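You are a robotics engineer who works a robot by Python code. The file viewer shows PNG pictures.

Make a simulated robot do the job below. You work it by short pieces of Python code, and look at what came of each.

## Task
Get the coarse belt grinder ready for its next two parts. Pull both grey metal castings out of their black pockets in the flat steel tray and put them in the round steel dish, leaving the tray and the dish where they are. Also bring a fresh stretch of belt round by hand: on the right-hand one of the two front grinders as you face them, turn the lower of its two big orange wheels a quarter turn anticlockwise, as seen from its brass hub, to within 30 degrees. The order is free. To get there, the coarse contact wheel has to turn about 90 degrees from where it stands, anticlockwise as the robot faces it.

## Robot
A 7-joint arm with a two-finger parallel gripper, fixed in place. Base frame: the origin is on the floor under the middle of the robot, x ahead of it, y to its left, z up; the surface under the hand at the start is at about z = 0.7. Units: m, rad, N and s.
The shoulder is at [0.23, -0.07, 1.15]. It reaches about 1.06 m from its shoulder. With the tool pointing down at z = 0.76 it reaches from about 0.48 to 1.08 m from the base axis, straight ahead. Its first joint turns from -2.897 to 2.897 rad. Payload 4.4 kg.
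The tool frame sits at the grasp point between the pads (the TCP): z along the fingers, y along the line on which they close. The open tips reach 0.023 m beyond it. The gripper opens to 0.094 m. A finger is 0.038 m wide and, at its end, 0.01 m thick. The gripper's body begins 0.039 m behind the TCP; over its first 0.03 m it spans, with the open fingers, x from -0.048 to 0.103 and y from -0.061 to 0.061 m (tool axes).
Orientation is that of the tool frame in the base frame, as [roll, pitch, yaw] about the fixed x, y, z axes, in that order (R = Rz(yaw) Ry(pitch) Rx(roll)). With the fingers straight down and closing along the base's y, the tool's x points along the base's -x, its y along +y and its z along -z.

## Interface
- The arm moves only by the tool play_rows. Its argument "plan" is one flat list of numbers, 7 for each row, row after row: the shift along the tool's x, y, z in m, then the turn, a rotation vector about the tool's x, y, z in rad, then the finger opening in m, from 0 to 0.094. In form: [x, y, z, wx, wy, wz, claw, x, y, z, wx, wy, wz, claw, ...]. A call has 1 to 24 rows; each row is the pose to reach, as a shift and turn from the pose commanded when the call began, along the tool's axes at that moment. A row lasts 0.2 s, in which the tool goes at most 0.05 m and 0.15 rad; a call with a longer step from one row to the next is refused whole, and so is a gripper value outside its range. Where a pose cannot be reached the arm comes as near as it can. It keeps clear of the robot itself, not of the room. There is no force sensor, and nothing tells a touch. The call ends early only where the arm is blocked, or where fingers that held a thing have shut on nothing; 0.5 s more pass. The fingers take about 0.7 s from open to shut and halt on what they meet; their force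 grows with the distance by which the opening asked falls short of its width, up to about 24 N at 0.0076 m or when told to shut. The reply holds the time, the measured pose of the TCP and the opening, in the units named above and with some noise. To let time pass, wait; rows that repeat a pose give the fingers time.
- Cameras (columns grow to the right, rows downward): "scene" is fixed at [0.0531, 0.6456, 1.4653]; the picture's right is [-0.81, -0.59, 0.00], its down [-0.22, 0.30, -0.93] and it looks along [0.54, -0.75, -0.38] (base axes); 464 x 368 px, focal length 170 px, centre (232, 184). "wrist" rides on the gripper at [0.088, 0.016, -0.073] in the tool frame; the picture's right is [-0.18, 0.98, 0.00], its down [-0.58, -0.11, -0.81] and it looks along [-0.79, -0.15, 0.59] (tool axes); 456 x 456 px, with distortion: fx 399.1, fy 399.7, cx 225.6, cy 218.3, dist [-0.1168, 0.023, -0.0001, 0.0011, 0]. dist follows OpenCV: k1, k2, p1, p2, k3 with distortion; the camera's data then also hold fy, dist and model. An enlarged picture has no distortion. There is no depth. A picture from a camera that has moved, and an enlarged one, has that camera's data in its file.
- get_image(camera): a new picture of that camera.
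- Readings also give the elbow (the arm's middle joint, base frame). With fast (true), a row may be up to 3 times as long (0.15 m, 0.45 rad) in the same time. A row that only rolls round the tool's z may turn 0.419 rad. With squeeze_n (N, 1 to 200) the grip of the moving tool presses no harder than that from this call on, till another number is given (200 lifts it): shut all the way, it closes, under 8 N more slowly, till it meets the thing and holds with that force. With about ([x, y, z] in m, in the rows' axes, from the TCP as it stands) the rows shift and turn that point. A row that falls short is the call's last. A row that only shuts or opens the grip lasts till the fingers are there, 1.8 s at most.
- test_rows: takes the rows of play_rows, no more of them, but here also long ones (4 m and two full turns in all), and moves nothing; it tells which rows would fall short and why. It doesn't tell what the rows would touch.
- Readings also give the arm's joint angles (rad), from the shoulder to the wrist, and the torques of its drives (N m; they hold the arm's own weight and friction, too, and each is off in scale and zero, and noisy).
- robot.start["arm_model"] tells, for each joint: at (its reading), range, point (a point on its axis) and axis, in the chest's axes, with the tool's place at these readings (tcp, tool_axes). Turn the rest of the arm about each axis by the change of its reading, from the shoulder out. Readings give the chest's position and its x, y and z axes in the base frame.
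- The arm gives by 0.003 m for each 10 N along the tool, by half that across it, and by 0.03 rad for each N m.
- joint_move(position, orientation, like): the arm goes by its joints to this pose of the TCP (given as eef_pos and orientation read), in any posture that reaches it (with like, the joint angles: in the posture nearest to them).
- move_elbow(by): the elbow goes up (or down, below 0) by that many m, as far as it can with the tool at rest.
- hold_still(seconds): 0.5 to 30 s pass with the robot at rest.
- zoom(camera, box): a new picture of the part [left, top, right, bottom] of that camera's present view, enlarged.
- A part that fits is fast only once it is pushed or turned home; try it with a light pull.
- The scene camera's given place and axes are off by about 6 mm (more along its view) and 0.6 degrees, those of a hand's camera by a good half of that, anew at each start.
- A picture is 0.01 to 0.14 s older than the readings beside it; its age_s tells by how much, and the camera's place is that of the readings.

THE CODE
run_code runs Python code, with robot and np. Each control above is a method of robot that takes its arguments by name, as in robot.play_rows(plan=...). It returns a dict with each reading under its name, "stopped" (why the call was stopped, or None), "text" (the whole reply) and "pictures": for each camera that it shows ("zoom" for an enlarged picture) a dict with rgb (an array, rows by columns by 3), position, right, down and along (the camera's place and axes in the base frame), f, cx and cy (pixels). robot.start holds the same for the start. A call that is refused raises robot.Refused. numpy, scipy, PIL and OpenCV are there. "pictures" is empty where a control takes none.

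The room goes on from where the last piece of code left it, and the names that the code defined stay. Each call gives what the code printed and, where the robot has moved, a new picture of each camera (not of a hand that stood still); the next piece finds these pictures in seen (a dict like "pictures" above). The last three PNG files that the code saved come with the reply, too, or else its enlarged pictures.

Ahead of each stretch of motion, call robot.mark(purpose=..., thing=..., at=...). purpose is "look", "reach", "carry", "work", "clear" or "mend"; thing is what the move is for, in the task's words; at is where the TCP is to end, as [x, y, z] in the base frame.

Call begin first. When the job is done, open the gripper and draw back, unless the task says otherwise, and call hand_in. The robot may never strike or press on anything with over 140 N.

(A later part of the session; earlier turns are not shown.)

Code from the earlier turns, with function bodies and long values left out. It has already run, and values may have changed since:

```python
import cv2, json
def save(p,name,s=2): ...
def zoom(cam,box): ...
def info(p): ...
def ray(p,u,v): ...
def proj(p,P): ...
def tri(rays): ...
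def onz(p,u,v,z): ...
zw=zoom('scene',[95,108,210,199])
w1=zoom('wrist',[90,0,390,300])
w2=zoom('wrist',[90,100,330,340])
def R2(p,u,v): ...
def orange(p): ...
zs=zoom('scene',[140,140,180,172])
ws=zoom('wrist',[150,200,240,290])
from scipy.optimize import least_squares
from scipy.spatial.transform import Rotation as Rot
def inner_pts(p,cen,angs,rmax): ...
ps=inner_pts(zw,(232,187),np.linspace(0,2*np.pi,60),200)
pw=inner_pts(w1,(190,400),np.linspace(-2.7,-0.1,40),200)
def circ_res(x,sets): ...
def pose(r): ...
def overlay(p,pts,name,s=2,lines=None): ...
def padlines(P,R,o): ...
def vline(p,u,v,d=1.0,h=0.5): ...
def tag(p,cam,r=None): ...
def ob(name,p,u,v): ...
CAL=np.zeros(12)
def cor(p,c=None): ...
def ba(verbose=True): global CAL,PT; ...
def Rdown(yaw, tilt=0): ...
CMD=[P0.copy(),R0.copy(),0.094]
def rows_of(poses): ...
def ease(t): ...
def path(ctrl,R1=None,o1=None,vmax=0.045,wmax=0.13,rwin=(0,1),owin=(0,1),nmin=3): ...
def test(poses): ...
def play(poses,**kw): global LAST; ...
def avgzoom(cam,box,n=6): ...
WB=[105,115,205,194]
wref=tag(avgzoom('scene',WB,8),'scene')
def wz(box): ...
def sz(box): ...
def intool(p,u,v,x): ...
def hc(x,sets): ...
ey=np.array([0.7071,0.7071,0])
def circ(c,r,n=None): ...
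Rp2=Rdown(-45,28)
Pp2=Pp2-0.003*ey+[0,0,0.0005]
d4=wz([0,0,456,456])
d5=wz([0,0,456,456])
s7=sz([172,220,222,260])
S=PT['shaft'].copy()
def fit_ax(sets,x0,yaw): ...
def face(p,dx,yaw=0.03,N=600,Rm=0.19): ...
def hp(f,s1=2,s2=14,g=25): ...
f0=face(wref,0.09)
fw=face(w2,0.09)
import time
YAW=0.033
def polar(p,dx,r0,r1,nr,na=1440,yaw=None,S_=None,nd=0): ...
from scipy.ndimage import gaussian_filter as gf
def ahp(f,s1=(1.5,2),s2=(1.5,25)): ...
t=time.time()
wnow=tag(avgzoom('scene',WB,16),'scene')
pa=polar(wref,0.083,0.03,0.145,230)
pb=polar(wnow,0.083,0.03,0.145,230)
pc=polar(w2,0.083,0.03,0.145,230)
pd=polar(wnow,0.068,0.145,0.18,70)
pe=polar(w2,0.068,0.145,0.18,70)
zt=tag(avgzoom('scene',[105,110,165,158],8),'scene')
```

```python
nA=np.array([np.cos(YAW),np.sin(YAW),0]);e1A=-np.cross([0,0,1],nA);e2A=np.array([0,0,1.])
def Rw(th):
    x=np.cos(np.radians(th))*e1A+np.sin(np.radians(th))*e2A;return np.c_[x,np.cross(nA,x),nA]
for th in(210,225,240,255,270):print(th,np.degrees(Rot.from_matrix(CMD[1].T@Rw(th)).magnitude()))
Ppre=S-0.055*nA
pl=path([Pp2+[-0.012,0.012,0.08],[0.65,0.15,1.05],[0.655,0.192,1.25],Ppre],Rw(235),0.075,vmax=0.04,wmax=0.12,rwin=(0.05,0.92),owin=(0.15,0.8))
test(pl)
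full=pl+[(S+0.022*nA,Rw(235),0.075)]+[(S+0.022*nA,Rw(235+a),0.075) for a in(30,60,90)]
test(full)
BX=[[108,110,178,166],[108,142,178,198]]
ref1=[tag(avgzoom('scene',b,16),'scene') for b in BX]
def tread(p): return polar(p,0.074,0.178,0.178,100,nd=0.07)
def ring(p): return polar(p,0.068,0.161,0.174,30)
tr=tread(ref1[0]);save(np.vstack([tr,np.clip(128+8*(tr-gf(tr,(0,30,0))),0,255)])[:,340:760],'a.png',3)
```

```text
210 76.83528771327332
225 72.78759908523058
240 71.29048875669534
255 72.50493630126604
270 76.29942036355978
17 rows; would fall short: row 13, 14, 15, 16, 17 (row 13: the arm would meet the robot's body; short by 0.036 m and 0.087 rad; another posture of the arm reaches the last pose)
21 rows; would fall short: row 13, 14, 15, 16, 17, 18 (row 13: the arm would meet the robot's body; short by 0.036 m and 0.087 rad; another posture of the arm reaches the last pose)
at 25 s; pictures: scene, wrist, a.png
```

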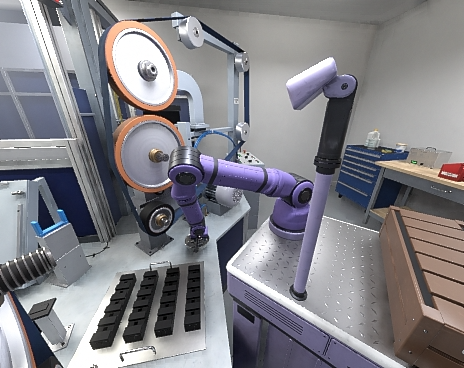

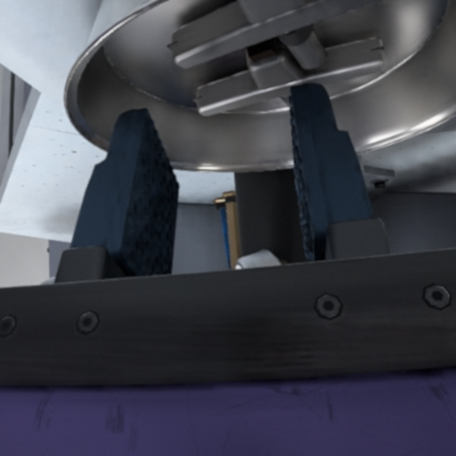

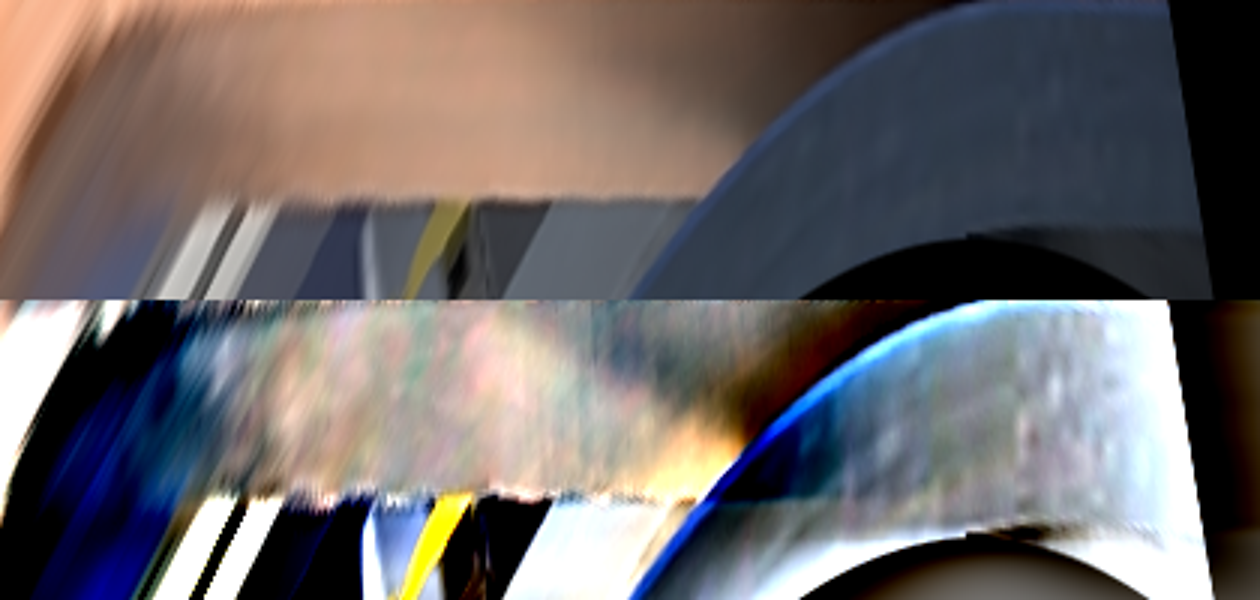

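```python
AM=robot.start['arm_model'];CH=np.array(robot.start['chest position']);CA=np.array(robot.start['chest axes']).T
def fk(q):
    R=np.eye(3);t=np.zeros(3);pts=[]
    for i in range(7):
        p=np.array(AM['point'][i]);a=np.array(AM['axis'][i]);a=a/np.linalg.norm(a)
        pts.append(CH+CA@(R@p+t))
        Ri=Rot.from_rotvec(a*(q[i]-AM['at'][i])).as_matrix();t=R@(p-Ri@p)+t;R=R@Ri
    return CH+CA@(R@AM['tcp']+t),CA@R@np.array(AM['tool_axes']).T,np.array(pts)
qn=np.array(LAST['joint angles']);print(fk(qn)[0],LAST['eef_pos'])
RG=np.array(AM['range'])
def ik(P,R,q0,q3=None):
    def f(q):
        p,r,_=fk(q);e=np.r_[p-P,0.3*Rot.from_matrix(r@R.T).as_rotvec(),0.002*(q-q0)]
        return e if q3 is None else np.r_[e,0.1*(q[2]-q3)]
    s=least_squares(f,np.clip(q0,RG[:,0]+1e-3,RG[:,1]-1e-3),bounds=(RG[:,0],RG[:,1]));return s.x,np.linalg.norm(s.fun[:6])
q=qn.copy()
for p,r,o in pl:
    q,e=ik(p,r,q);print(p,q.round(2),fk(q)[2][3].round(2),round(e,3))
for q3 in(-0.6,-0.3,0,0.3,0.6):
    q,e=ik(Ppre,Rw(240),np.array([-0.8,0.2,q3,2.2,0.5,-1.0,1.5]),q3);print(q3,q.round(2),fk(q)[2][3].round(2),round(e,4))
for th in(240,270,300):
  for ym in(0.15,0.05):
    for rw in((0.05,0.92),(0.05,0.6),(0.4,1.0)):
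        p_=path([Pp2+[-0.012,0.012,0.08],[0.66,ym,1.05],[0.665,0.192,1.25],Ppre],Rw(th),0.075,vmax=0.04,wmax=0.12,rwin=rw,owin=(0.15,0.8))
        print(th,ym,rw,end=' ');test(p_)
```

```text
[0.688  0.0844 0.7766] [0.6872, 0.0864, 0.7742]
[0.686  0.0864 0.7889] [-1.    1.15 -0.55  2.15 -0.09 -0.1   1.63] [0.49 0.29 1.31] 0.0
[0.6816 0.0916 0.8187] [-1.02  1.08 -0.57  2.18 -0.1  -0.08  1.62] [0.47 0.28 1.34] 0.0
[0.6763 0.0991 0.8557] [-1.1   1.02 -0.63  2.24 -0.1  -0.09  1.62] [0.44 0.29 1.37] 0.0
[0.6712 0.1076 0.8925] [-1.2   0.98 -0.72  2.29 -0.07 -0.13  1.62] [0.4  0.3  1.39] 0.0
[0.6664 0.1164 0.9274] [-1.33  0.96 -0.83  2.35 -0.03 -0.19  1.63] [0.36 0.31 1.39] 0.0
[0.6624 0.1245 0.9575] [-1.44  0.97 -0.93  2.4   0.01 -0.26  1.62] [0.32 0.32 1.39] 0.0
[0.6591 0.132  0.9853] [-1.54  0.98 -1.02  2.43  0.06 -0.32  1.62] [0.28 0.33 1.39] 0.0
[0.6565 0.139  1.0121] [-1.63  1.01 -1.1   2.47  0.11 -0.39  1.62] [0.25 0.34 1.38] 0.0
[0.6546 0.1457 1.0389] [-1.7   1.04 -1.17  2.49  0.15 -0.45  1.61] [0.22 0.34 1.37] 0.0
[0.6531 0.1523 1.0665] [-1.76  1.07 -1.24  2.51  0.2  -0.51  1.61] [0.19 0.35 1.36] 0.0
[0.6523 0.1592 1.096 ] [-1.81  1.1  -1.31  2.53  0.24 -0.57  1.6 ] [0.17 0.35 1.35] 0.0
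[0.6521 0.1666 1.1293] [-1.86  1.13 -1.38  2.53  0.27 -0.62  1.59] [0.15 0.35 1.34] 0.0
[0.6531 0.1745 1.1665] [-1.89  1.14 -1.45  2.53  0.28 -0.65  1.58] [0.13 0.35 1.34] 0.0
[0.6569 0.1821 1.2037] [-1.92  1.12 -1.53  2.51  0.26 -0.65  1.55] [0.13 0.34 1.35] 0.0
[0.6659 0.1893 1.24  ] [-1.94  1.08 -1.6   2.47  0.22 -0.61  1.52] [0.12 0.33 1.37] 0.0
[0.6782 0.1932 1.2617] [-1.93  1.04 -1.64  2.42  0.19 -0.58  1.5 ] [0.13 0.32 1.39] 0.0
[0.6877 0.1944 1.27  ] [-1.91  1.03 -1.64  2.4   0.17 -0.57  1.5 ] [0.14 0.32 1.39] 0.0
-0.6 [-1.29  0.23 -0.6   2.4   0.78 -1.07  0.24] [0.29 0.06 1.6 ] 0.0
-0.3 [-1.02  0.2  -0.3   2.4   0.79 -1.12  0.19] [0.31 0.04 1.6 ] 0.0
0 [-0.75  0.19 -0.    2.4   0.79 -1.16  0.14] [0.33 0.02 1.6 ] 0.0
0.3 [-0.47  0.2   0.3   2.4   0.79 -1.21  0.1 ] [0.34 0.   1.6 ] 0.0
0.6 [-0.2   0.23  0.6   2.4   0.79 -1.26  0.04] [ 0.36 -0.02  1.6 ] 0.0
240 0.15 (0.05, 0.92) 17 rows; would fall short: row 13, 14, 15, 16, 17 (row 13: the arm would meet the robot's body; short by 0.008 m and 0.017 rad; another posture of the arm reaches the last pose)
240 0.15 (0.05, 0.6) 19 rows; would fall short: row 16, 17, 18, 19 (row 16: the arm would meet the robot's body; short by 0.03 m and 0.0 rad; another posture of the arm reaches the last pose)
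240 0.15 (0.4, 1.0) 19 rows; every row is in reach
240 0.05 (0.05, 0.92) 17 rows; would fall short: row 9, 10, 11, 12, 13 (row 9: joint 4 at its end (1 is at the shoulder); short by 0.02 m and 0.087 rad; another posture of the arm reaches the last pose)
240 0.05 (0.05, 0.6) 20 rows; would fall short: row 10, 11, 12, 13, 14, 15, 16, 17 (row 10: joint 4 at its end (1 is at the shoulder); short by 0.02 m and 0.122 rad; another posture of the arm reaches the last pose)
240 0.05 (0.4, 1.0) 19 rows; every row is in reach
270 0.15 (0.05, 0.92) 17 rows; would fall short: row 13, 14, 15, 16, 17 (row 13: the arm would meet the robot's body; short by 0.007 m and 0.017 rad; another posture of the arm reaches the last pose)
270 0.15 (0.05, 0.6) 20 rows; would fall short: row 17, 18, 19, 20 (row 17: the arm would meet the robot's body; short by 0.028 m and 0.0 rad; another posture of the arm reaches the last pose)
270 0.15 (0.4, 1.0) 20 rows; every row is in reach
270 0.05 (0.05, 0.92) 18 rows; would fall short: row 10, 11, 12, 13, 14 (row 10: joint 4 at its end (1 is at the shoulder); short by 0.013 m and 0.052 rad; another posture of the arm reaches the last pose)
270 0.05 (0.05, 0.6) 20 rows; would fall short: row 10, 11, 12, 13, 14, 15, 16, 17 (row 10: joint 4 at its end (1 is at the shoulder); short by 0.006 m and 0.035 rad; another posture of the arm reaches the last pose)
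270 0.05 (0.4, 1.0) 20 rows; every row is in reach
300 0.15 (0.05, 0.92) 19 rows; would fall short: row 15, 16, 17, 18, 19 (row 15: the arm would meet the robot's body; short by 0.021 m and 0.07 rad; another posture of the arm reaches the last pose)
300 0.15 (0.05, 0.6) 22 rows; would fall short: row 19, 20, 21, 22 (row 19: the arm would meet the robot's body; short by 0.039 m and 0.0 rad; another posture of the arm reaches the last pose)
300 0.15 (0.4, 1.0) 21 rows; every row is in reach
300 0.05 (0.05, 0.92) 19 rows; would fall short: row 12, 13, 14 (row 12: joint 4 at its end (1 is at the shoulder); short by 0.018 m and 0.087 rad; another posture of the arm reaches the last pose)
300 0.05 (0.05, 0.6) 22 rows; would fall short: row 12, 13, 14, 15, 16, 17, 18, 19 (row 12: joint 4 at its end (1 is at the shoulder); short by 0.005 m and 0.035 rad; another posture of the arm reaches the last pose)
300 0.05 (0.4, 1.0) 22 rows; every row is in reach
at 25 s; pictures: scene, wrist
```

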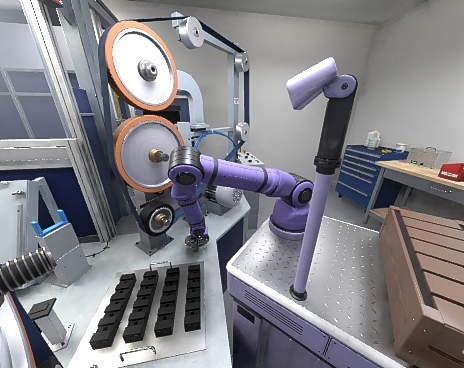

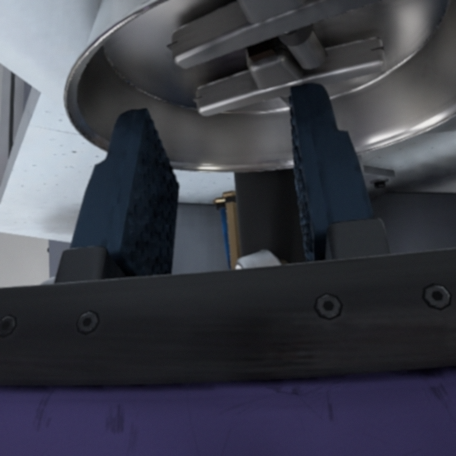

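```python
TH0=240
hand=np.array([[x,y,z] for x in(-0.019,0.019) for y in(-0.052,-0.03,0.03,0.052) for z in(0.023,0)]+[[x,y,z] for x in(-0.048,0,0.048) for y in(-0.061,0,0.061) for z in(-0.039,-0.07,-0.11,-0.15,-0.2)]+[[0.12,y,z] for y in(0,0.035) for z in(-0.06,-0.1)])
for rw in((0.25,1.0),(0.33,1.0),(0.4,1.0)):
    pl=path([Pp2+[-0.012,0.012,0.08],[0.645,0.15,1.05],[0.65,0.192,1.255],Ppre],Rw(TH0),0.07,vmax=0.04,wmax=0.12,rwin=rw,owin=(0.15,0.8))
    test(pl+[(S+0.025*nA,Rw(TH0),0.07),(S+0.025*nA,Rw(TH0+90),0.07),(S-0.09*nA,Rw(TH0+90),0.07)])
    q=qn.copy();E=[];X=[]
    for p,r,o in pl:
        q,e=ik(p,r,q);E.append(fk(q)[2][3]);X.append((p+hand@r.T)[:,0].max())
    print(rw,q.round(2),E[-1],np.round(X,3))
```

```text
21 rows; every row is in reach
(0.25, 1.0) [-1.91  1.11 -1.68  2.4   0.05 -0.56  1.58] [0.1331 0.3358 1.3618] [0.746 0.742 0.736 0.73  0.723 0.715 0.71  0.706 0.702 0.698 0.694 0.69
 0.686 0.682 0.68  0.687 0.702 0.713]
21 rows; would fall short: row 11, 12, 13, 14, 15, 16, 17, 18, 19, 20, 21 (row 11: the arm would meet the robot's body; short by 0.021 m and 0.105 rad; another posture of the arm reaches the last pose)
(0.33, 1.0) [-1.9   1.13 -1.69  2.4   0.01 -0.56  1.63] [0.1328 0.3402 1.353 ] [0.746 0.741 0.735 0.729 0.723 0.716 0.709 0.706 0.703 0.699 0.696 0.692
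 0.688 0.684 0.682 0.686 0.701 0.713]
22 rows; every row is in reach
(0.4, 1.0) [-1.9   1.16 -1.7   2.4  -0.02 -0.56  1.68] [0.1327 0.3445 1.344 ] [0.746 0.741 0.736 0.73  0.724 0.718 0.711 0.707 0.704 0.702 0.699 0.696
 0.692 0.688 0.685 0.683 0.687 0.701 0.713]
at 25 s; pictures: scene, wrist
```

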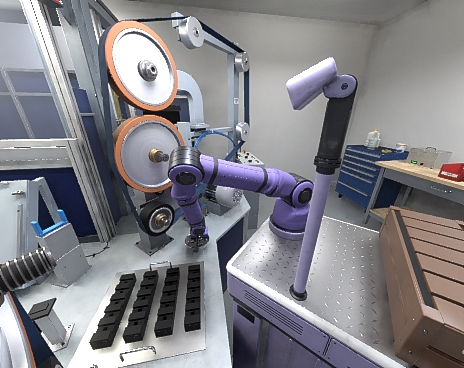

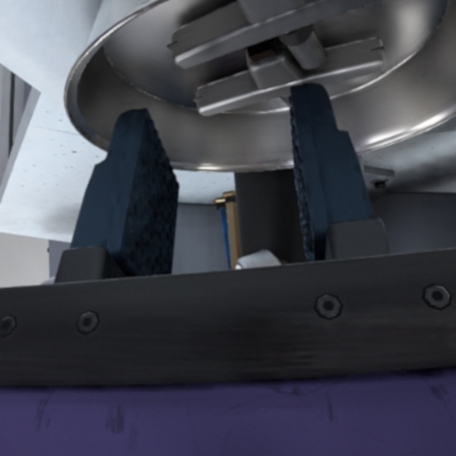

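```python
def segd(X,a,b):
    t=np.clip((X-a)@(b-a)/((b-a)@(b-a)),0,1);return np.linalg.norm(X-a-t[:,None]*(b-a),axis=1)
SS=PT['sshaft']
def sim(qa,qb):
    out=[]
    for t in np.linspace(0,1,16):
        p,r,pts=fk(qa+t*(qb-qa));H=p+hand@r.T
        out.append(np.r_[p,H[:,0].max(),segd(H,S,S+0.1*nA).min()-0.018,segd(H,SS,SS+0.1*nA).min()-0.018,np.linalg.norm(H-PT['gauge'],axis=1).min()-0.02,pts[3]])
    return np.round(out,3)
for TH0,q3 in((180,-0.6),(180,-1.2)):
    qb,e=ik(S-0.065*nA,Rw(TH0),np.array([-1.2,0.3,q3,2.4,0.7,-1.0,1.3]),q3);print(qb.round(2),e)
    print(sim(qn,qb))
```

```text
[-1.31  0.21 -0.6   2.42  0.8  -1.09  1.28] 4.152549912630048e-06
[[ 0.688  0.084  0.777  0.748  0.282  0.081  0.064  0.492  0.289  1.297]
 [ 0.698  0.112  0.803  0.755  0.25   0.068  0.067  0.479  0.286  1.325]
 [ 0.708  0.138  0.833  0.764  0.22   0.047  0.078  0.465  0.281  1.353]
 [ 0.715  0.162  0.864  0.771  0.193  0.023  0.099  0.451  0.273  1.38 ]
 [ 0.721  0.183  0.898  0.776  0.17   0.008  0.126  0.436  0.264  1.405]
 [ 0.725  0.201  0.932  0.779  0.152 -0.002  0.156  0.421  0.253  1.43 ]
 [ 0.727  0.216  0.968  0.779  0.14   0.025  0.188  0.406  0.24   1.454]
 [ 0.728  0.227  1.005  0.777  0.127  0.034  0.22   0.391  0.226  1.476]
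 [ 0.727  0.235  1.042  0.774  0.109  0.053  0.251  0.376  0.209  1.497]
 [ 0.724  0.239  1.079  0.768  0.088  0.083  0.282  0.361  0.191  1.516]
 [ 0.719  0.24   1.115  0.76   0.063  0.117  0.312  0.347  0.171  1.534]
 [ 0.713  0.237  1.15   0.751  0.042  0.151  0.34   0.334  0.15   1.551]
 [ 0.706  0.231  1.183  0.74   0.03   0.185  0.363  0.321  0.127  1.565]
 [ 0.698  0.222  1.215  0.728  0.004  0.218  0.386  0.309  0.103  1.578]
 [ 0.688  0.209  1.244  0.715  0.011  0.249  0.406  0.297  0.078  1.59 ]
 [ 0.678  0.194  1.27   0.701  0.037  0.279  0.425  0.287  0.052  1.599]]
[-1.81  0.41 -1.2   2.42  0.74 -0.9   1.51] 7.235793474764925e-06
[[ 0.688  0.084  0.777  0.748  0.282  0.081  0.064  0.492  0.289  1.297]
 [ 0.702  0.108  0.809  0.759  0.246  0.066  0.06   0.469  0.295  1.321]
 [ 0.714  0.13   0.843  0.771  0.214  0.044  0.069  0.446  0.298  1.344]
 [ 0.723  0.152  0.879  0.779  0.184  0.021  0.092  0.422  0.298  1.366]
 [ 0.729  0.172  0.916  0.784  0.16  -0.002  0.123  0.399  0.296  1.388]
 [ 0.733  0.189  0.954  0.786  0.143  0.001  0.158  0.376  0.292  1.409]
 [ 0.734  0.204  0.992  0.785  0.13   0.031  0.194  0.354  0.284  1.43 ]
 [ 0.733  0.216  1.029  0.781  0.113  0.047  0.229  0.332  0.275  1.45 ]
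 [ 0.729  0.225  1.067  0.774  0.093  0.071  0.263  0.312  0.263  1.469]
 [ 0.724  0.231  1.103  0.766  0.069  0.103  0.296  0.293  0.249  1.487]
 [ 0.718  0.233  1.137  0.757  0.045  0.137  0.326  0.276  0.233  1.504]
 [ 0.711  0.231  1.17   0.746  0.036  0.17   0.353  0.261  0.216  1.52 ]
 [ 0.703  0.227  1.2    0.735  0.016  0.201  0.378  0.248  0.196  1.535]
 [ 0.694  0.218  1.227  0.724  0.007  0.23   0.397  0.237  0.176  1.549]
 [ 0.686  0.208  1.25   0.712  0.015  0.256  0.412  0.228  0.154  1.561]
 [ 0.678  0.194  1.27   0.701  0.037  0.279  0.425  0.222  0.132  1.573]]
at 25 s; pictures: none, as the robot has not moved
```

```python
def jac(q):
    p0,r0,_=fk(q);J=np.zeros((6,7))
    for i in range(7):
        d=np.zeros(7);d[i]=1e-5;p,r,_=fk(q+d);J[:,i]=np.r_[p-p0,Rot.from_matrix(r@r0.T).as_rotvec()]/1e-5
    return p0,r0,J
def follow(q,poses):
    Q=[]
    for p,r,o in poses:
        for _ in range(3):
            p0,r0,J=jac(q);q=q+J.T@np.linalg.solve(J@J.T+1e-5*np.eye(6),np.r_[p-p0,Rot.from_matrix(r@r0.T).as_rotvec()])
        Q.append(q)
    return np.array(Q)
def bump(pl,v):
    n=len(pl);return [(p,Rot.from_rotvec(np.array(v)*np.sin(np.pi*(i+1)/n)**2).as_matrix()@r,o) for i,(p,r,o) in enumerate(pl)]
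res=[]
for th in(150,180,240,300):
  for rw in((0.1,1.0),(0.3,1.0)):
    base=path([Pp2+[-0.012,0.012,0.08],[0.645,0.15,1.05],[0.65,0.192,1.255],Ppre],Rw(th),0.07,vmax=0.04,wmax=0.115,rwin=rw,owin=(0.15,0.8))
    for v in([0,0,0],[0.3,0,0],[-0.3,0,0],[0,0,0.3],[0,0,-0.3]):
        p_=bump(base,v);Q=follow(qn,p_)
        print(th,rw,v,len(p_),Q[-1].round(2),fk(Q[-1])[2][3].round(2),Q[:,3].max().round(2))
```

```text
150 (0.1, 1.0) [0, 0, 0] 22 [-1.6   0.31 -0.96  2.4   0.76 -0.98  1.92] [0.26 0.1  1.59] 2.57
150 (0.1, 1.0) [0.3, 0, 0] 22 [-1.17  0.21 -0.46  2.4   0.79 -1.1   1.79] [0.3  0.05 1.6 ] 2.59
150 (0.1, 1.0) [-0.3, 0, 0] 22 [-1.85  0.53 -1.31  2.4   0.67 -0.81  2.17] [0.2  0.17 1.55] 2.55
150 (0.1, 1.0) [0, 0, 0.3] 22 [-1.27  0.22 -0.58  2.4   0.78 -1.08  1.81] [0.29 0.05 1.6 ] 2.6
150 (0.1, 1.0) [0, 0, -0.3] 22 [-1.87  0.57 -1.36  2.4   0.64 -0.78  2.23] [0.19 0.19 1.54] 2.53
150 (0.3, 1.0) [0, 0, 0] 24 [-1.8   0.46 -1.23  2.4   0.7  -0.86  2.09] [0.22 0.15 1.56] 2.54
150 (0.3, 1.0) [0.3, 0, 0] 24 [-1.28  0.23 -0.59  2.4   0.78 -1.07  1.81] [0.29 0.06 1.6 ] 2.56
150 (0.3, 1.0) [-0.3, 0, 0] 24 [-1.89  0.64 -1.42  2.4   0.59 -0.73  2.33] [0.18 0.21 1.52] 2.53
150 (0.3, 1.0) [0, 0, 0.3] 24 [-1.42  0.25 -0.75  2.4   0.77 -1.04  1.85] [0.28 0.07 1.59] 2.57
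150 (0.3, 1.0) [0, 0, -0.3] 24 [-1.9   0.7  -1.46  2.4   0.54 -0.7   2.41] [0.17 0.23 1.5 ] 2.51
180 (0.1, 1.0) [0, 0, 0] 19 [-1.89  0.62 -1.4   2.4   0.61 -0.75  1.77] [0.18 0.2  1.53] 2.55
180 (0.1, 1.0) [0.3, 0, 0] 19 [-1.56  0.29 -0.91  2.4   0.76 -1.    1.38] [0.27 0.09 1.59] 2.57
180 (0.1, 1.0) [-0.3, 0, 0] 19 [-1.92  0.79 -1.52  2.4   0.46 -0.65  2.03] [0.16 0.26 1.48] 2.53
180 (0.1, 1.0) [0, 0, 0.3] 19 [-1.66  0.34 -1.03  2.4   0.75 -0.96  1.43] [0.25 0.11 1.58] 2.59
180 (0.1, 1.0) [0, 0, -0.3] 19 [-1.92  0.84 -1.54  2.4   0.41 -0.63  2.1 ] [0.15 0.27 1.46] 2.51
180 (0.3, 1.0) [0, 0, 0] 21 [-1.91  0.76 -1.49  2.4   0.49 -0.67  1.97] [0.16 0.25 1.49] 2.52
180 (0.3, 1.0) [0.3, 0, 0] 21 [-1.74  0.4  -1.15  2.4   0.73 -0.91  1.5 ] [0.23 0.13 1.57] 2.54
180 (0.3, 1.0) [-0.3, 0, 0] 21 [-1.92  0.87 -1.56  2.4   0.38 -0.62  2.15] [0.15 0.28 1.45] 2.51
180 (0.3, 1.0) [0, 0, 0.3] 21 [-1.81  0.47 -1.26  2.4   0.69 -0.85  1.59] [0.21 0.16 1.56] 2.56
180 (0.3, 1.0) [0, 0, -0.3] 21 [-1.92  0.92 -1.58  2.4   0.32 -0.6   2.24] [0.14 0.29 1.44] 2.49
240 (0.1, 1.0) [0, 0, 0] 17 [-1.91  1.09 -1.67  2.4   0.08 -0.56  1.53] [0.13 0.33 1.37] 2.52
240 (0.1, 1.0) [0.3, 0, 0] 17 [-1.92  0.95 -1.6   2.4   0.28 -0.59  1.25] [0.14 0.3  1.42] 2.53
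240 (0.1, 1.0) [-0.3, 0, 0] 17 [-1.9   1.15 -1.7   2.4  -0.02 -0.56  1.67] [0.13 0.34 1.34] 2.51
240 (0.1, 1.0) [0, 0, 0.3] 17 [-1.92  0.95 -1.6   2.4   0.27 -0.59  1.26] [0.14 0.3  1.42] 2.57
240 (0.1, 1.0) [0, 0, -0.3] 17 [-1.89  1.19 -1.72  2.4  -0.07 -0.56  1.74] [0.13 0.35 1.33] 2.48
240 (0.3, 1.0) [0, 0, 0] 18 [-1.9   1.15 -1.7   2.4  -0.01 -0.56  1.66] [0.13 0.34 1.35] 2.49
240 (0.3, 1.0) [0.3, 0, 0] 18 [-1.91  1.03 -1.64  2.4   0.17 -0.57  1.41] [0.14 0.32 1.39] 2.5
240 (0.3, 1.0) [-0.3, 0, 0] 18 [-1.89  1.2  -1.73  2.4  -0.09 -0.56  1.78] [0.13 0.35 1.32] 2.49
240 (0.3, 1.0) [0, 0, 0.3] 18 [-1.91  1.02 -1.64  2.4   0.18 -0.57  1.39] [0.14 0.32 1.4 ] 2.54
240 (0.3, 1.0) [0, 0, -0.3] 18 [-1.88  1.25 -1.75  2.4  -0.16 -0.57  1.87] [0.13 0.36 1.3 ] 2.47
300 (0.1, 1.0) [0, 0, 0] 19 [-1.84  1.42 -1.83  2.4  -0.38 -0.62  1.15] [0.14 0.38 1.23] 2.5
300 (0.1, 1.0) [0.3, 0, 0] 19 [-1.86  1.35 -1.8   2.4  -0.29 -0.59  1.02] [0.14 0.37 1.26] 2.5
300 (0.1, 1.0) [-0.3, 0, 0] 19 [-1.83  1.47 -1.86  2.4  -0.44 -0.64  1.24] [0.15 0.39 1.21] 2.49
300 (0.1, 1.0) [0, 0, 0.3] 19 [-1.87  1.33 -1.79  2.4  -0.27 -0.59  0.98] [0.14 0.37 1.27] 2.54
300 (0.1, 1.0) [0, 0, -0.3] 19 [-1.82  1.51 -1.88  2.4  -0.48 -0.66  1.31] [0.16 0.39 1.19] 2.47
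300 (0.3, 1.0) [0, 0, 0] 21 [-1.83  1.47 -1.86  2.4  -0.44 -0.64  1.25] [0.15 0.39 1.21] 2.48
300 (0.3, 1.0) [0.3, 0, 0] 21 [-1.85  1.4  -1.82  2.4  -0.36 -0.61  1.11] [0.14 0.38 1.24] 2.48
300 (0.3, 1.0) [-0.3, 0, 0] 21 [-1.81  1.52 -1.89  2.4  -0.5  -0.67  1.33] [0.16 0.39 1.19] 2.47
300 (0.3, 1.0) [0, 0, 0.3] 21 [-1.86  1.36 -1.8   2.4  -0.31 -0.6   1.05] [0.14 0.38 1.26] 2.51
300 (0.3, 1.0) [0, 0, -0.3] 21 [-1.79  1.58 -1.92  2.4  -0.55 -0.71  1.43] [0.17 0.39 1.16] 2.46
at 25 s; pictures: none, as the robot has not moved
```

```python
C={}
for th,rw,v in[(180,(0.1,1.0),[0,0,0]),(180,(0.2,1.0),[0.3,0,0]),(180,(0.25,1.0),[0.4,0,0]),(165,(0.2,1.0),[0.2,0,0]),(165,(0.25,1.0),[0.3,0,0]),(150,(0.2,1.0),[0,0,0])]:
    base=path([Pp2+[-0.01,0.012,0.08],[0.655,0.17,1.05],[0.66,0.195,1.255],Ppre],Rw(th),0.07,vmax=0.04,wmax=0.115,rwin=rw,owin=(0.15,0.8))
    p_=bump(base,v);Q=follow(qn,p_);C[(th,rw[0])]=p_
    H=np.vstack([p+hand@r.T for p,r,o in p_])
    st=max(Rot.from_matrix(a[1].T@b[1]).magnitude() for a,b in zip([CMD]+p_[:-1],p_))
    print(th,rw,v,Q[-1].round(2),fk(Q[-1])[2][3].round(2),Q[:,3].max().round(2),'step',round(st,3),'clear',round(segd(H,S,S+0.1*nA).min()-0.018,3),round(segd(H,SS,SS+0.1*nA).min()-0.018,3));test(p_)
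```

```text
180 (0.1, 1.0) [0, 0, 0] [-1.89  0.63 -1.41  2.4   0.6  -0.74  1.79] [0.18 0.21 1.52] 2.51 step 0.113 clear 0.03 0.062
19 rows; every row is in reach
180 (0.2, 1.0) [0.3, 0, 0] [-1.66  0.34 -1.03  2.4   0.75 -0.96  1.43] [0.25 0.11 1.58] 2.52 step 0.145 clear 0.03 0.063
20 rows; every row is in reach
180 (0.25, 1.0) [0.4, 0, 0] [-1.49  0.27 -0.82  2.4   0.77 -1.02  1.35] [0.27 0.08 1.59] 2.52 step 0.15 clear 0.03 0.063
21 rows; every row is in reach
165 (0.2, 1.0) [0.2, 0, 0] [-1.62  0.32 -0.98  2.4   0.76 -0.98  1.67] [0.26 0.1  1.59] 2.52 step 0.136 clear 0.03 0.063
21 rows; every row is in reach
165 (0.25, 1.0) [0.3, 0, 0] [-1.47  0.27 -0.81  2.4   0.77 -1.03  1.61] [0.27 0.08 1.59] 2.52 step 0.142 clear 0.03 0.063
22 rows; every row is in reach
150 (0.2, 1.0) [0, 0, 0] [-1.71  0.37 -1.1   2.4   0.74 -0.93  1.99] [0.24 0.12 1.58] 2.52 step 0.111 clear 0.03 0.063
23 rows; every row is in reach
at 25 s; pictures: scene, wrist
```

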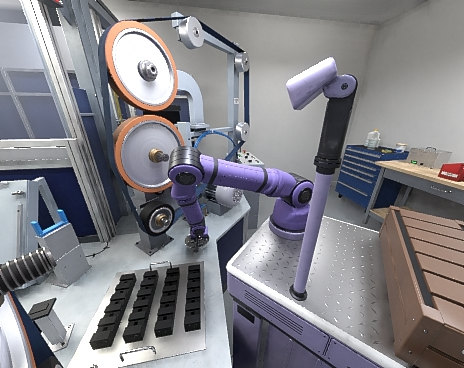

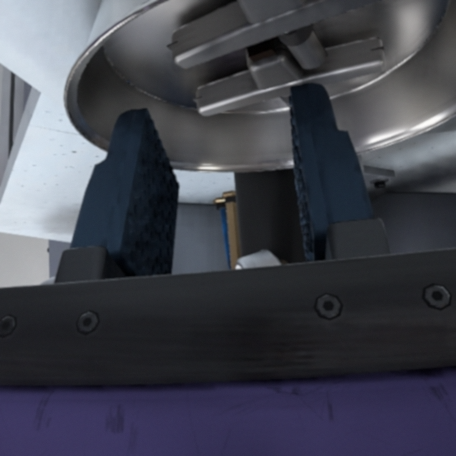

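```python
TH0=180
robot.mark(purpose='reach',thing='hub of the lower big orange wheel',at=[float(x) for x in S+0.025*nA])
play(C[(180,0.2)])
h0=wz([0,0,456,456]);overlay(cor(h0),[S],'a.png',lines=[circ(S+0.0575*nA,0.03,nA),circ(S+0.068*nA,0.1585,nA)[20:60]])
s8=sz([172,220,222,260]);save(s8,'b.png')
s9=sz([105,105,235,208]);save(s9,'c.png')
```

```text
time_s: 29.1
eef_pos: [0.6894, 0.1944, 1.2725]
orientation: [1.572, -0.001, 1.601]
opening: 0.0681
joint angles: [-1.67, 0.333, -1.045, 2.396, 0.75, -0.953, 1.424]
joint torques: [0.26, -18.52, -2.73, -6.83, -0.21, -1.56, 0.05]
elbow: [0.2478, 0.1072, 1.5855]
joints allow a turn about the tool's z of: [1.745, -0.873]
chest position: [0.2316, -0.0005, 1.1502]
chest axes: [[1.0, 0.0, -0.001], [0.0, 1.0, -0.0003], [0.001, 0.0003, 1.0]]
err [0.0017 0.     0.0025] [ 0.001   0.0012 -0.0028]
at 29 s; pictures: scene, wrist, a.png, b.png, c.png
```

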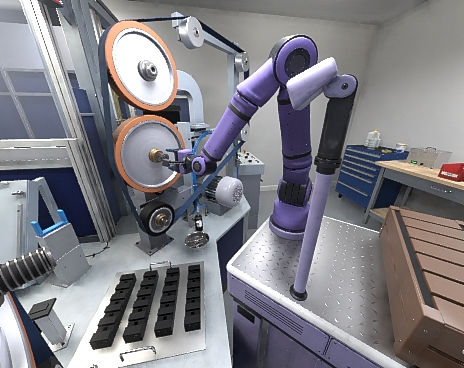

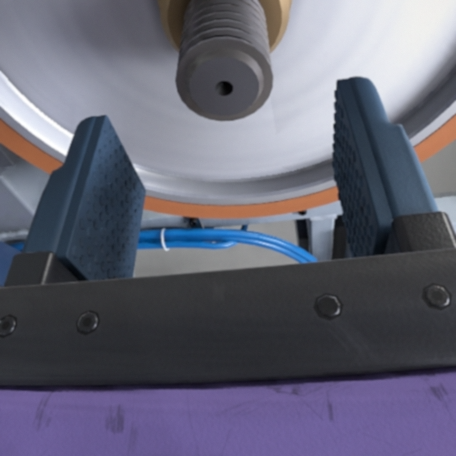

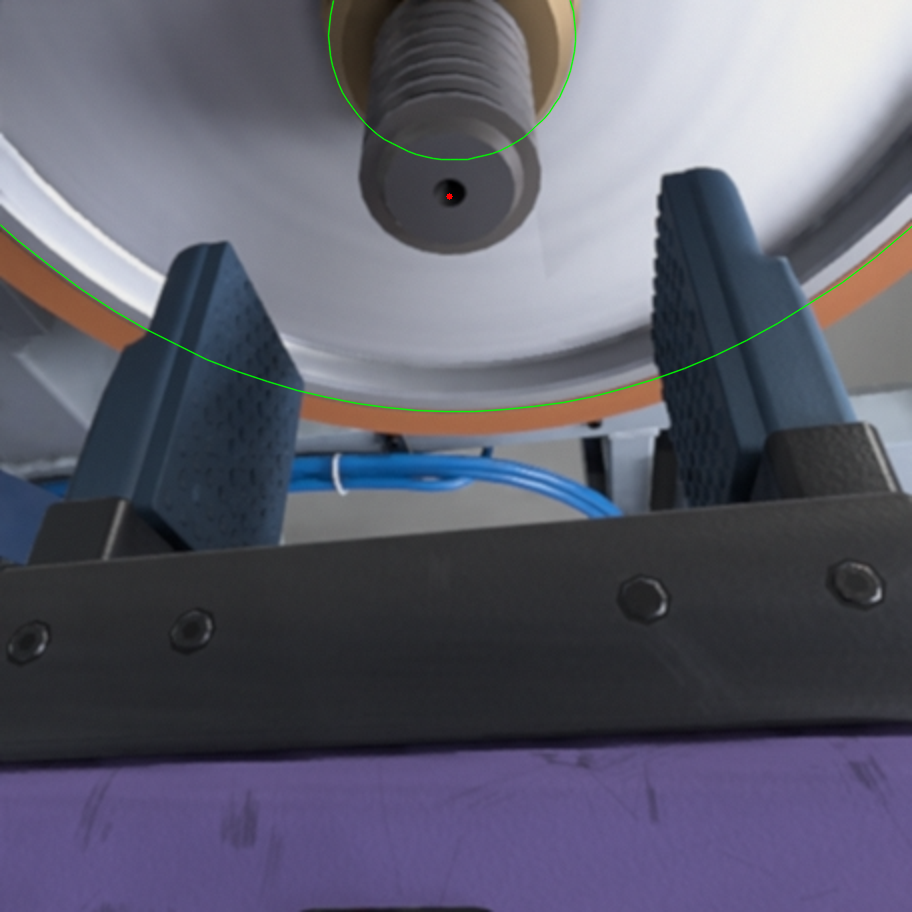

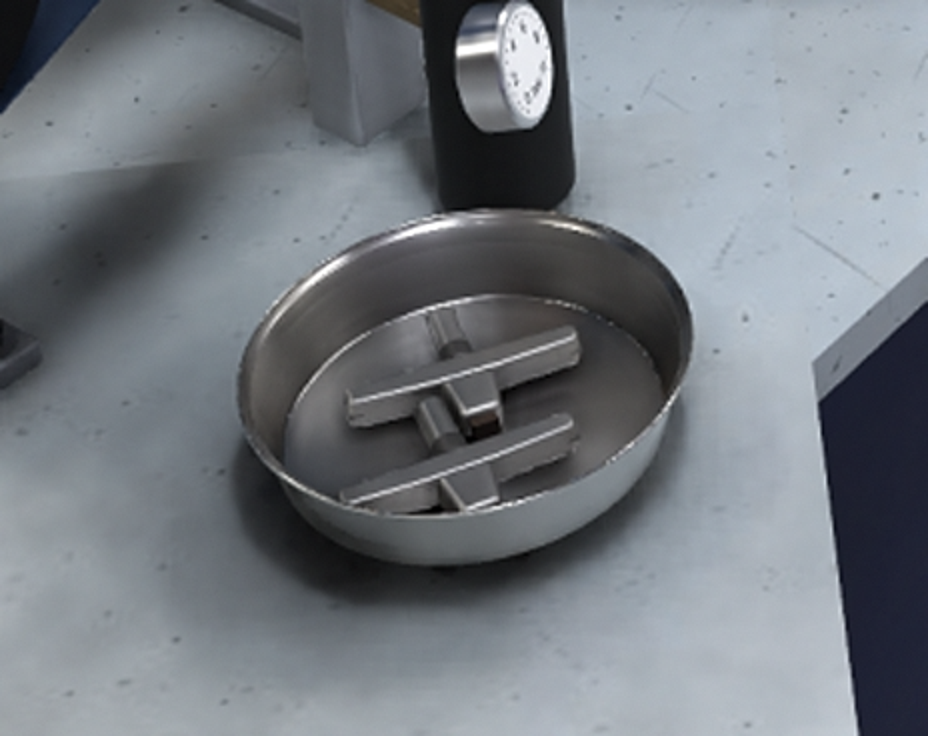

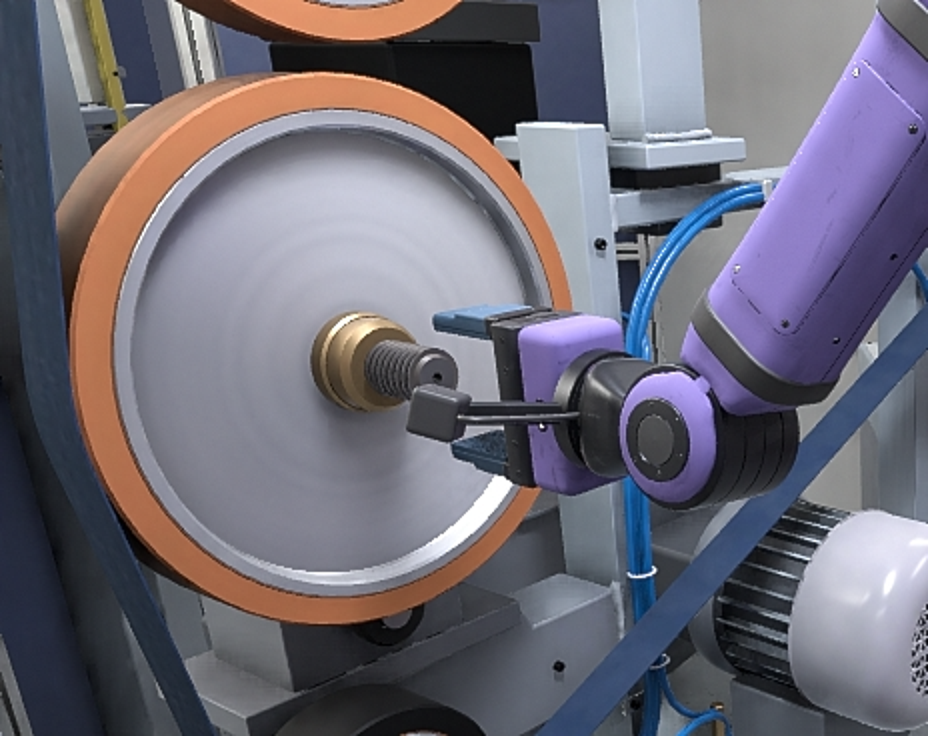

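```python
def wavg(box,n=8): return tag(avgzoom('wrist',box,n),'wrist',LAST)
h1=wavg([150,0,300,150]);save(np.clip(255*(h1['rgb']/255.)**0.8,0,255),'a.png')
h2=wavg([100,0,360,260],12)
save(hp(h2['rgb'].astype(np.float32),1,8,30),'b.png')
h3=wavg([0,0,456,456],12)
save(hp(h3['rgb'].astype(np.float32),1,8,30),'c.png')
Pg=S+0.024*nA
test([(Pg,Rw(180),0.07)]+[(Pg,Rw(180+a),0.07) for a in range(8,100,8)])
```

```text
13 rows; every row is in reach
at 29 s; pictures: scene, wrist, a.png, b.png, c.png
```

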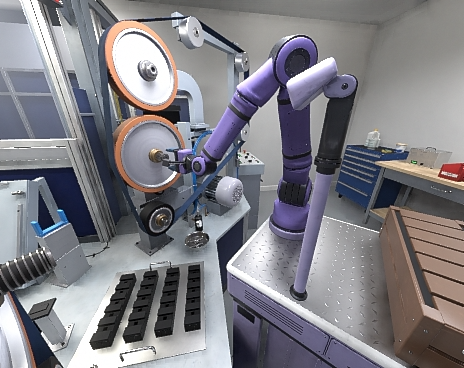

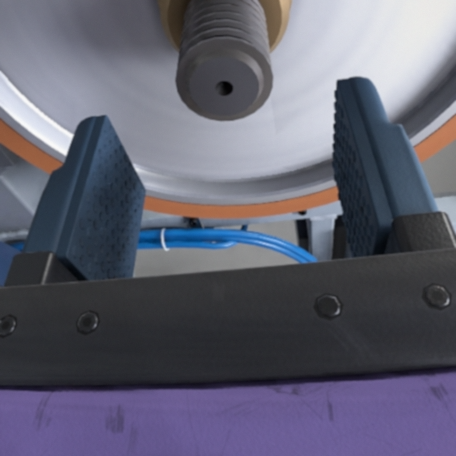

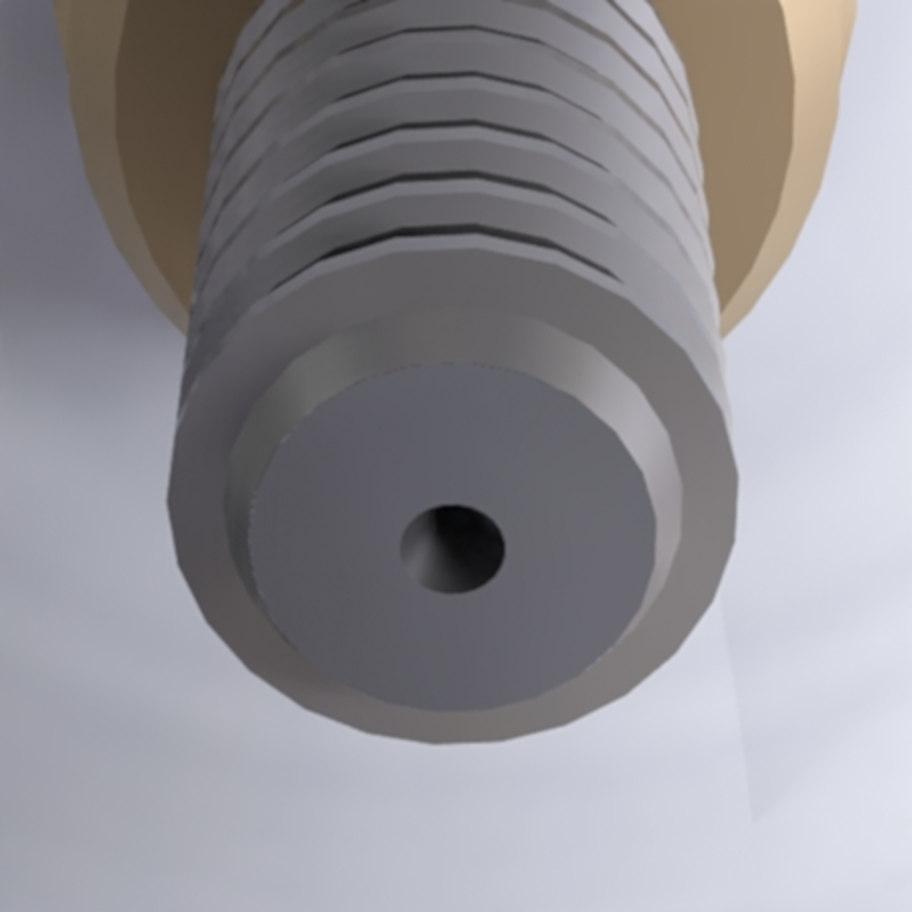

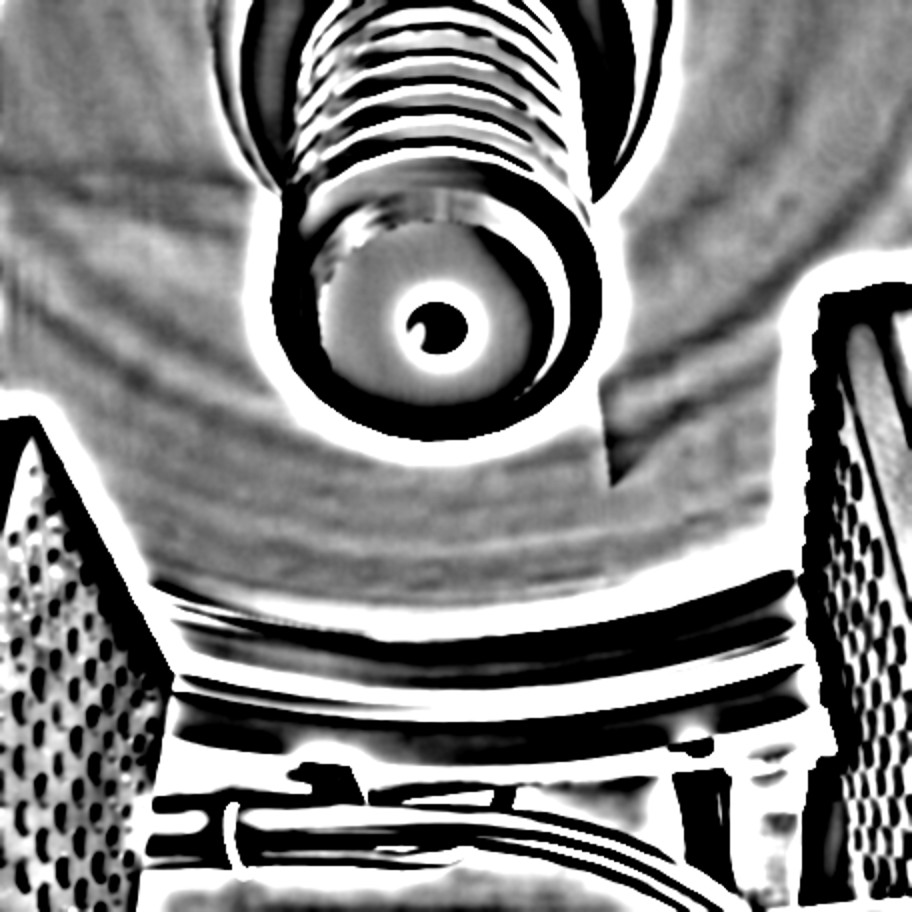

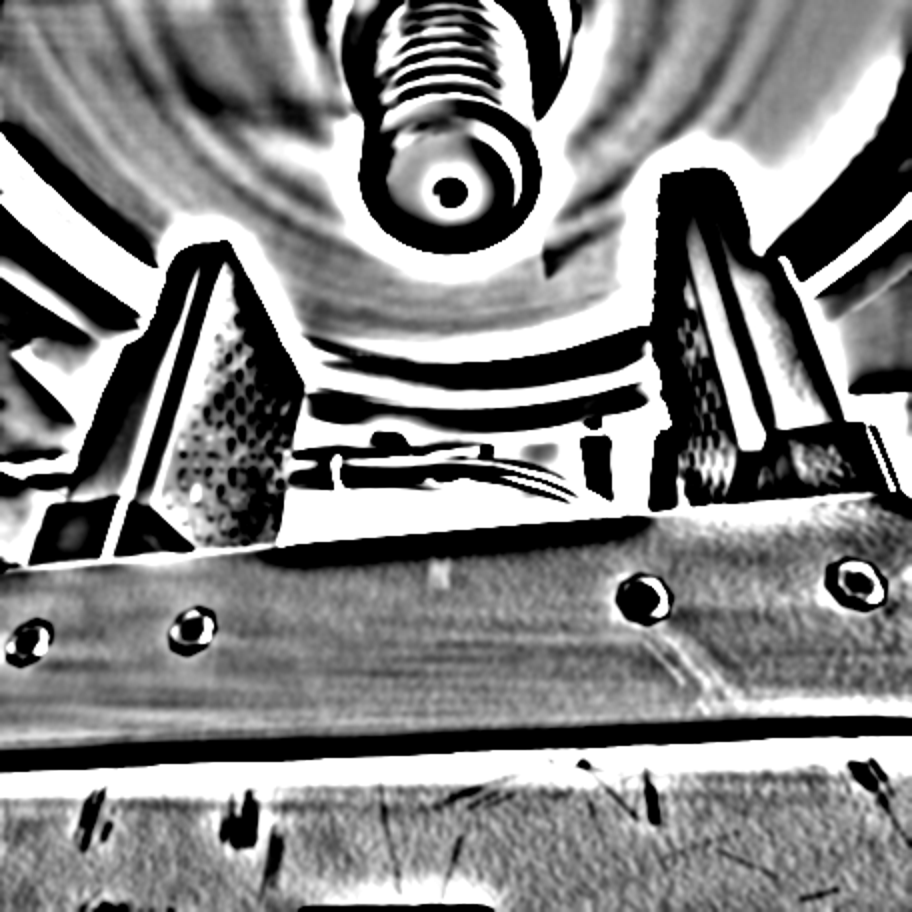

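```python
ob('shaft',h1,452,549);ba(False);print(PT['shaft'],S,CAL)
S=PT['shaft'].copy()
pin=inner_pts(h0,(226,0),np.radians(np.r_[62:108:3,27:39:3,115:150:4]),260)
s=least_squares(lambda x:np.r_[circ_res(x,[(cor(zw),ps),(cor(w1),pw),(cor(h0),pin)])],[0.81,0.2,1.27,0.03,0.158],loss='soft_l1',f_scale=0.001);print(s.x,np.std(s.fun))
ref2=[tag(avgzoom('scene',b,16),'scene') for b in BX];wref2=tag(avgzoom('scene',WB,16),'scene')
Pg=S+0.023*nA-[0,0,0.0005]
robot.mark(purpose='reach',thing='hub shaft of the lower big orange wheel',at=[float(x) for x in Pg])
play(path([Pg],Rw(180),0.06,vmax=0.025))
k0=wz([0,0,456,456]);overlay(cor(k0),[S],'a.png',lines=[circ(S+0.0575*nA,0.03,nA)])
Pm,Rm=pose(LAST)
if LAST['stopped'] is None and np.linalg.norm(Pm-Pg)<0.004:
    play([(Pg,Rw(180),0.0)])
    k1=wavg([0,0,456,456],12);save(k1,'b.png')
    k1z=wavg([130,20,330,220],6);save(k1z,'c.png')
```

```text
[0.743  0.1966 1.2702] [0.7427 0.1962 1.27  ] [ 0.0103 -0.0027 -0.0103  0.0022  0.0053 -0.011   0.0006 -0.0003  0.0006
  0.0103 -0.0023 -0.0073]
[0.8106 0.1994 1.2702 0.0253 0.158 ] 0.0009155362572075895
time_s: 31.0
eef_pos: [0.7653, 0.1993, 1.27]
orientation: [1.572, -0.001, 1.6]
opening: 0.061
joint angles: [-1.464, 0.463, -0.991, 2.243, 0.63, -0.846, 1.55]
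joint torques: [-0.14, -25.94, -4.01, -7.26, 0.06, -1.53, -0.02]
elbow: [0.2875, 0.1547, 1.5557]
joints allow a turn about the tool's z of: [1.745, -0.524]
chest position: [0.2317, -0.0004, 1.1502]
chest axes: [[1.0, 0.0, -0.0011], [0.0, 1.0, -0.0003], [0.0011, 0.0003, 1.0]]
err [-0.0007  0.0019  0.0003] [ 0.001   0.0012 -0.0038]
time_s: 31.8
eef_pos: [0.7656, 0.1988, 1.2705]
orientation: [1.574, -0.001, 1.6]
opening: 0.0348
joint angles: [-1.466, 0.459, -0.993, 2.243, 0.63, -0.845, 1.548]
joint torques: [-0.36, -24.05, -3.15, -7.55, -0.44, -1.59, 0.07]
elbow: [0.2891, 0.1519, 1.5575]
joints allow a turn about the tool's z of: [1.745, -0.524]
chest position: [0.2317, -0.0006, 1.1502]
chest axes: [[1.0, 0.0, -0.0011], [0.0, 1.0, -0.0002], [0.0011, 0.0002, 1.0]]
err [-0.0004  0.0014  0.0008] [ 0.0009  0.0032 -0.0038]
at 32 s; pictures: scene, wrist, a.png, b.png, c.png
```

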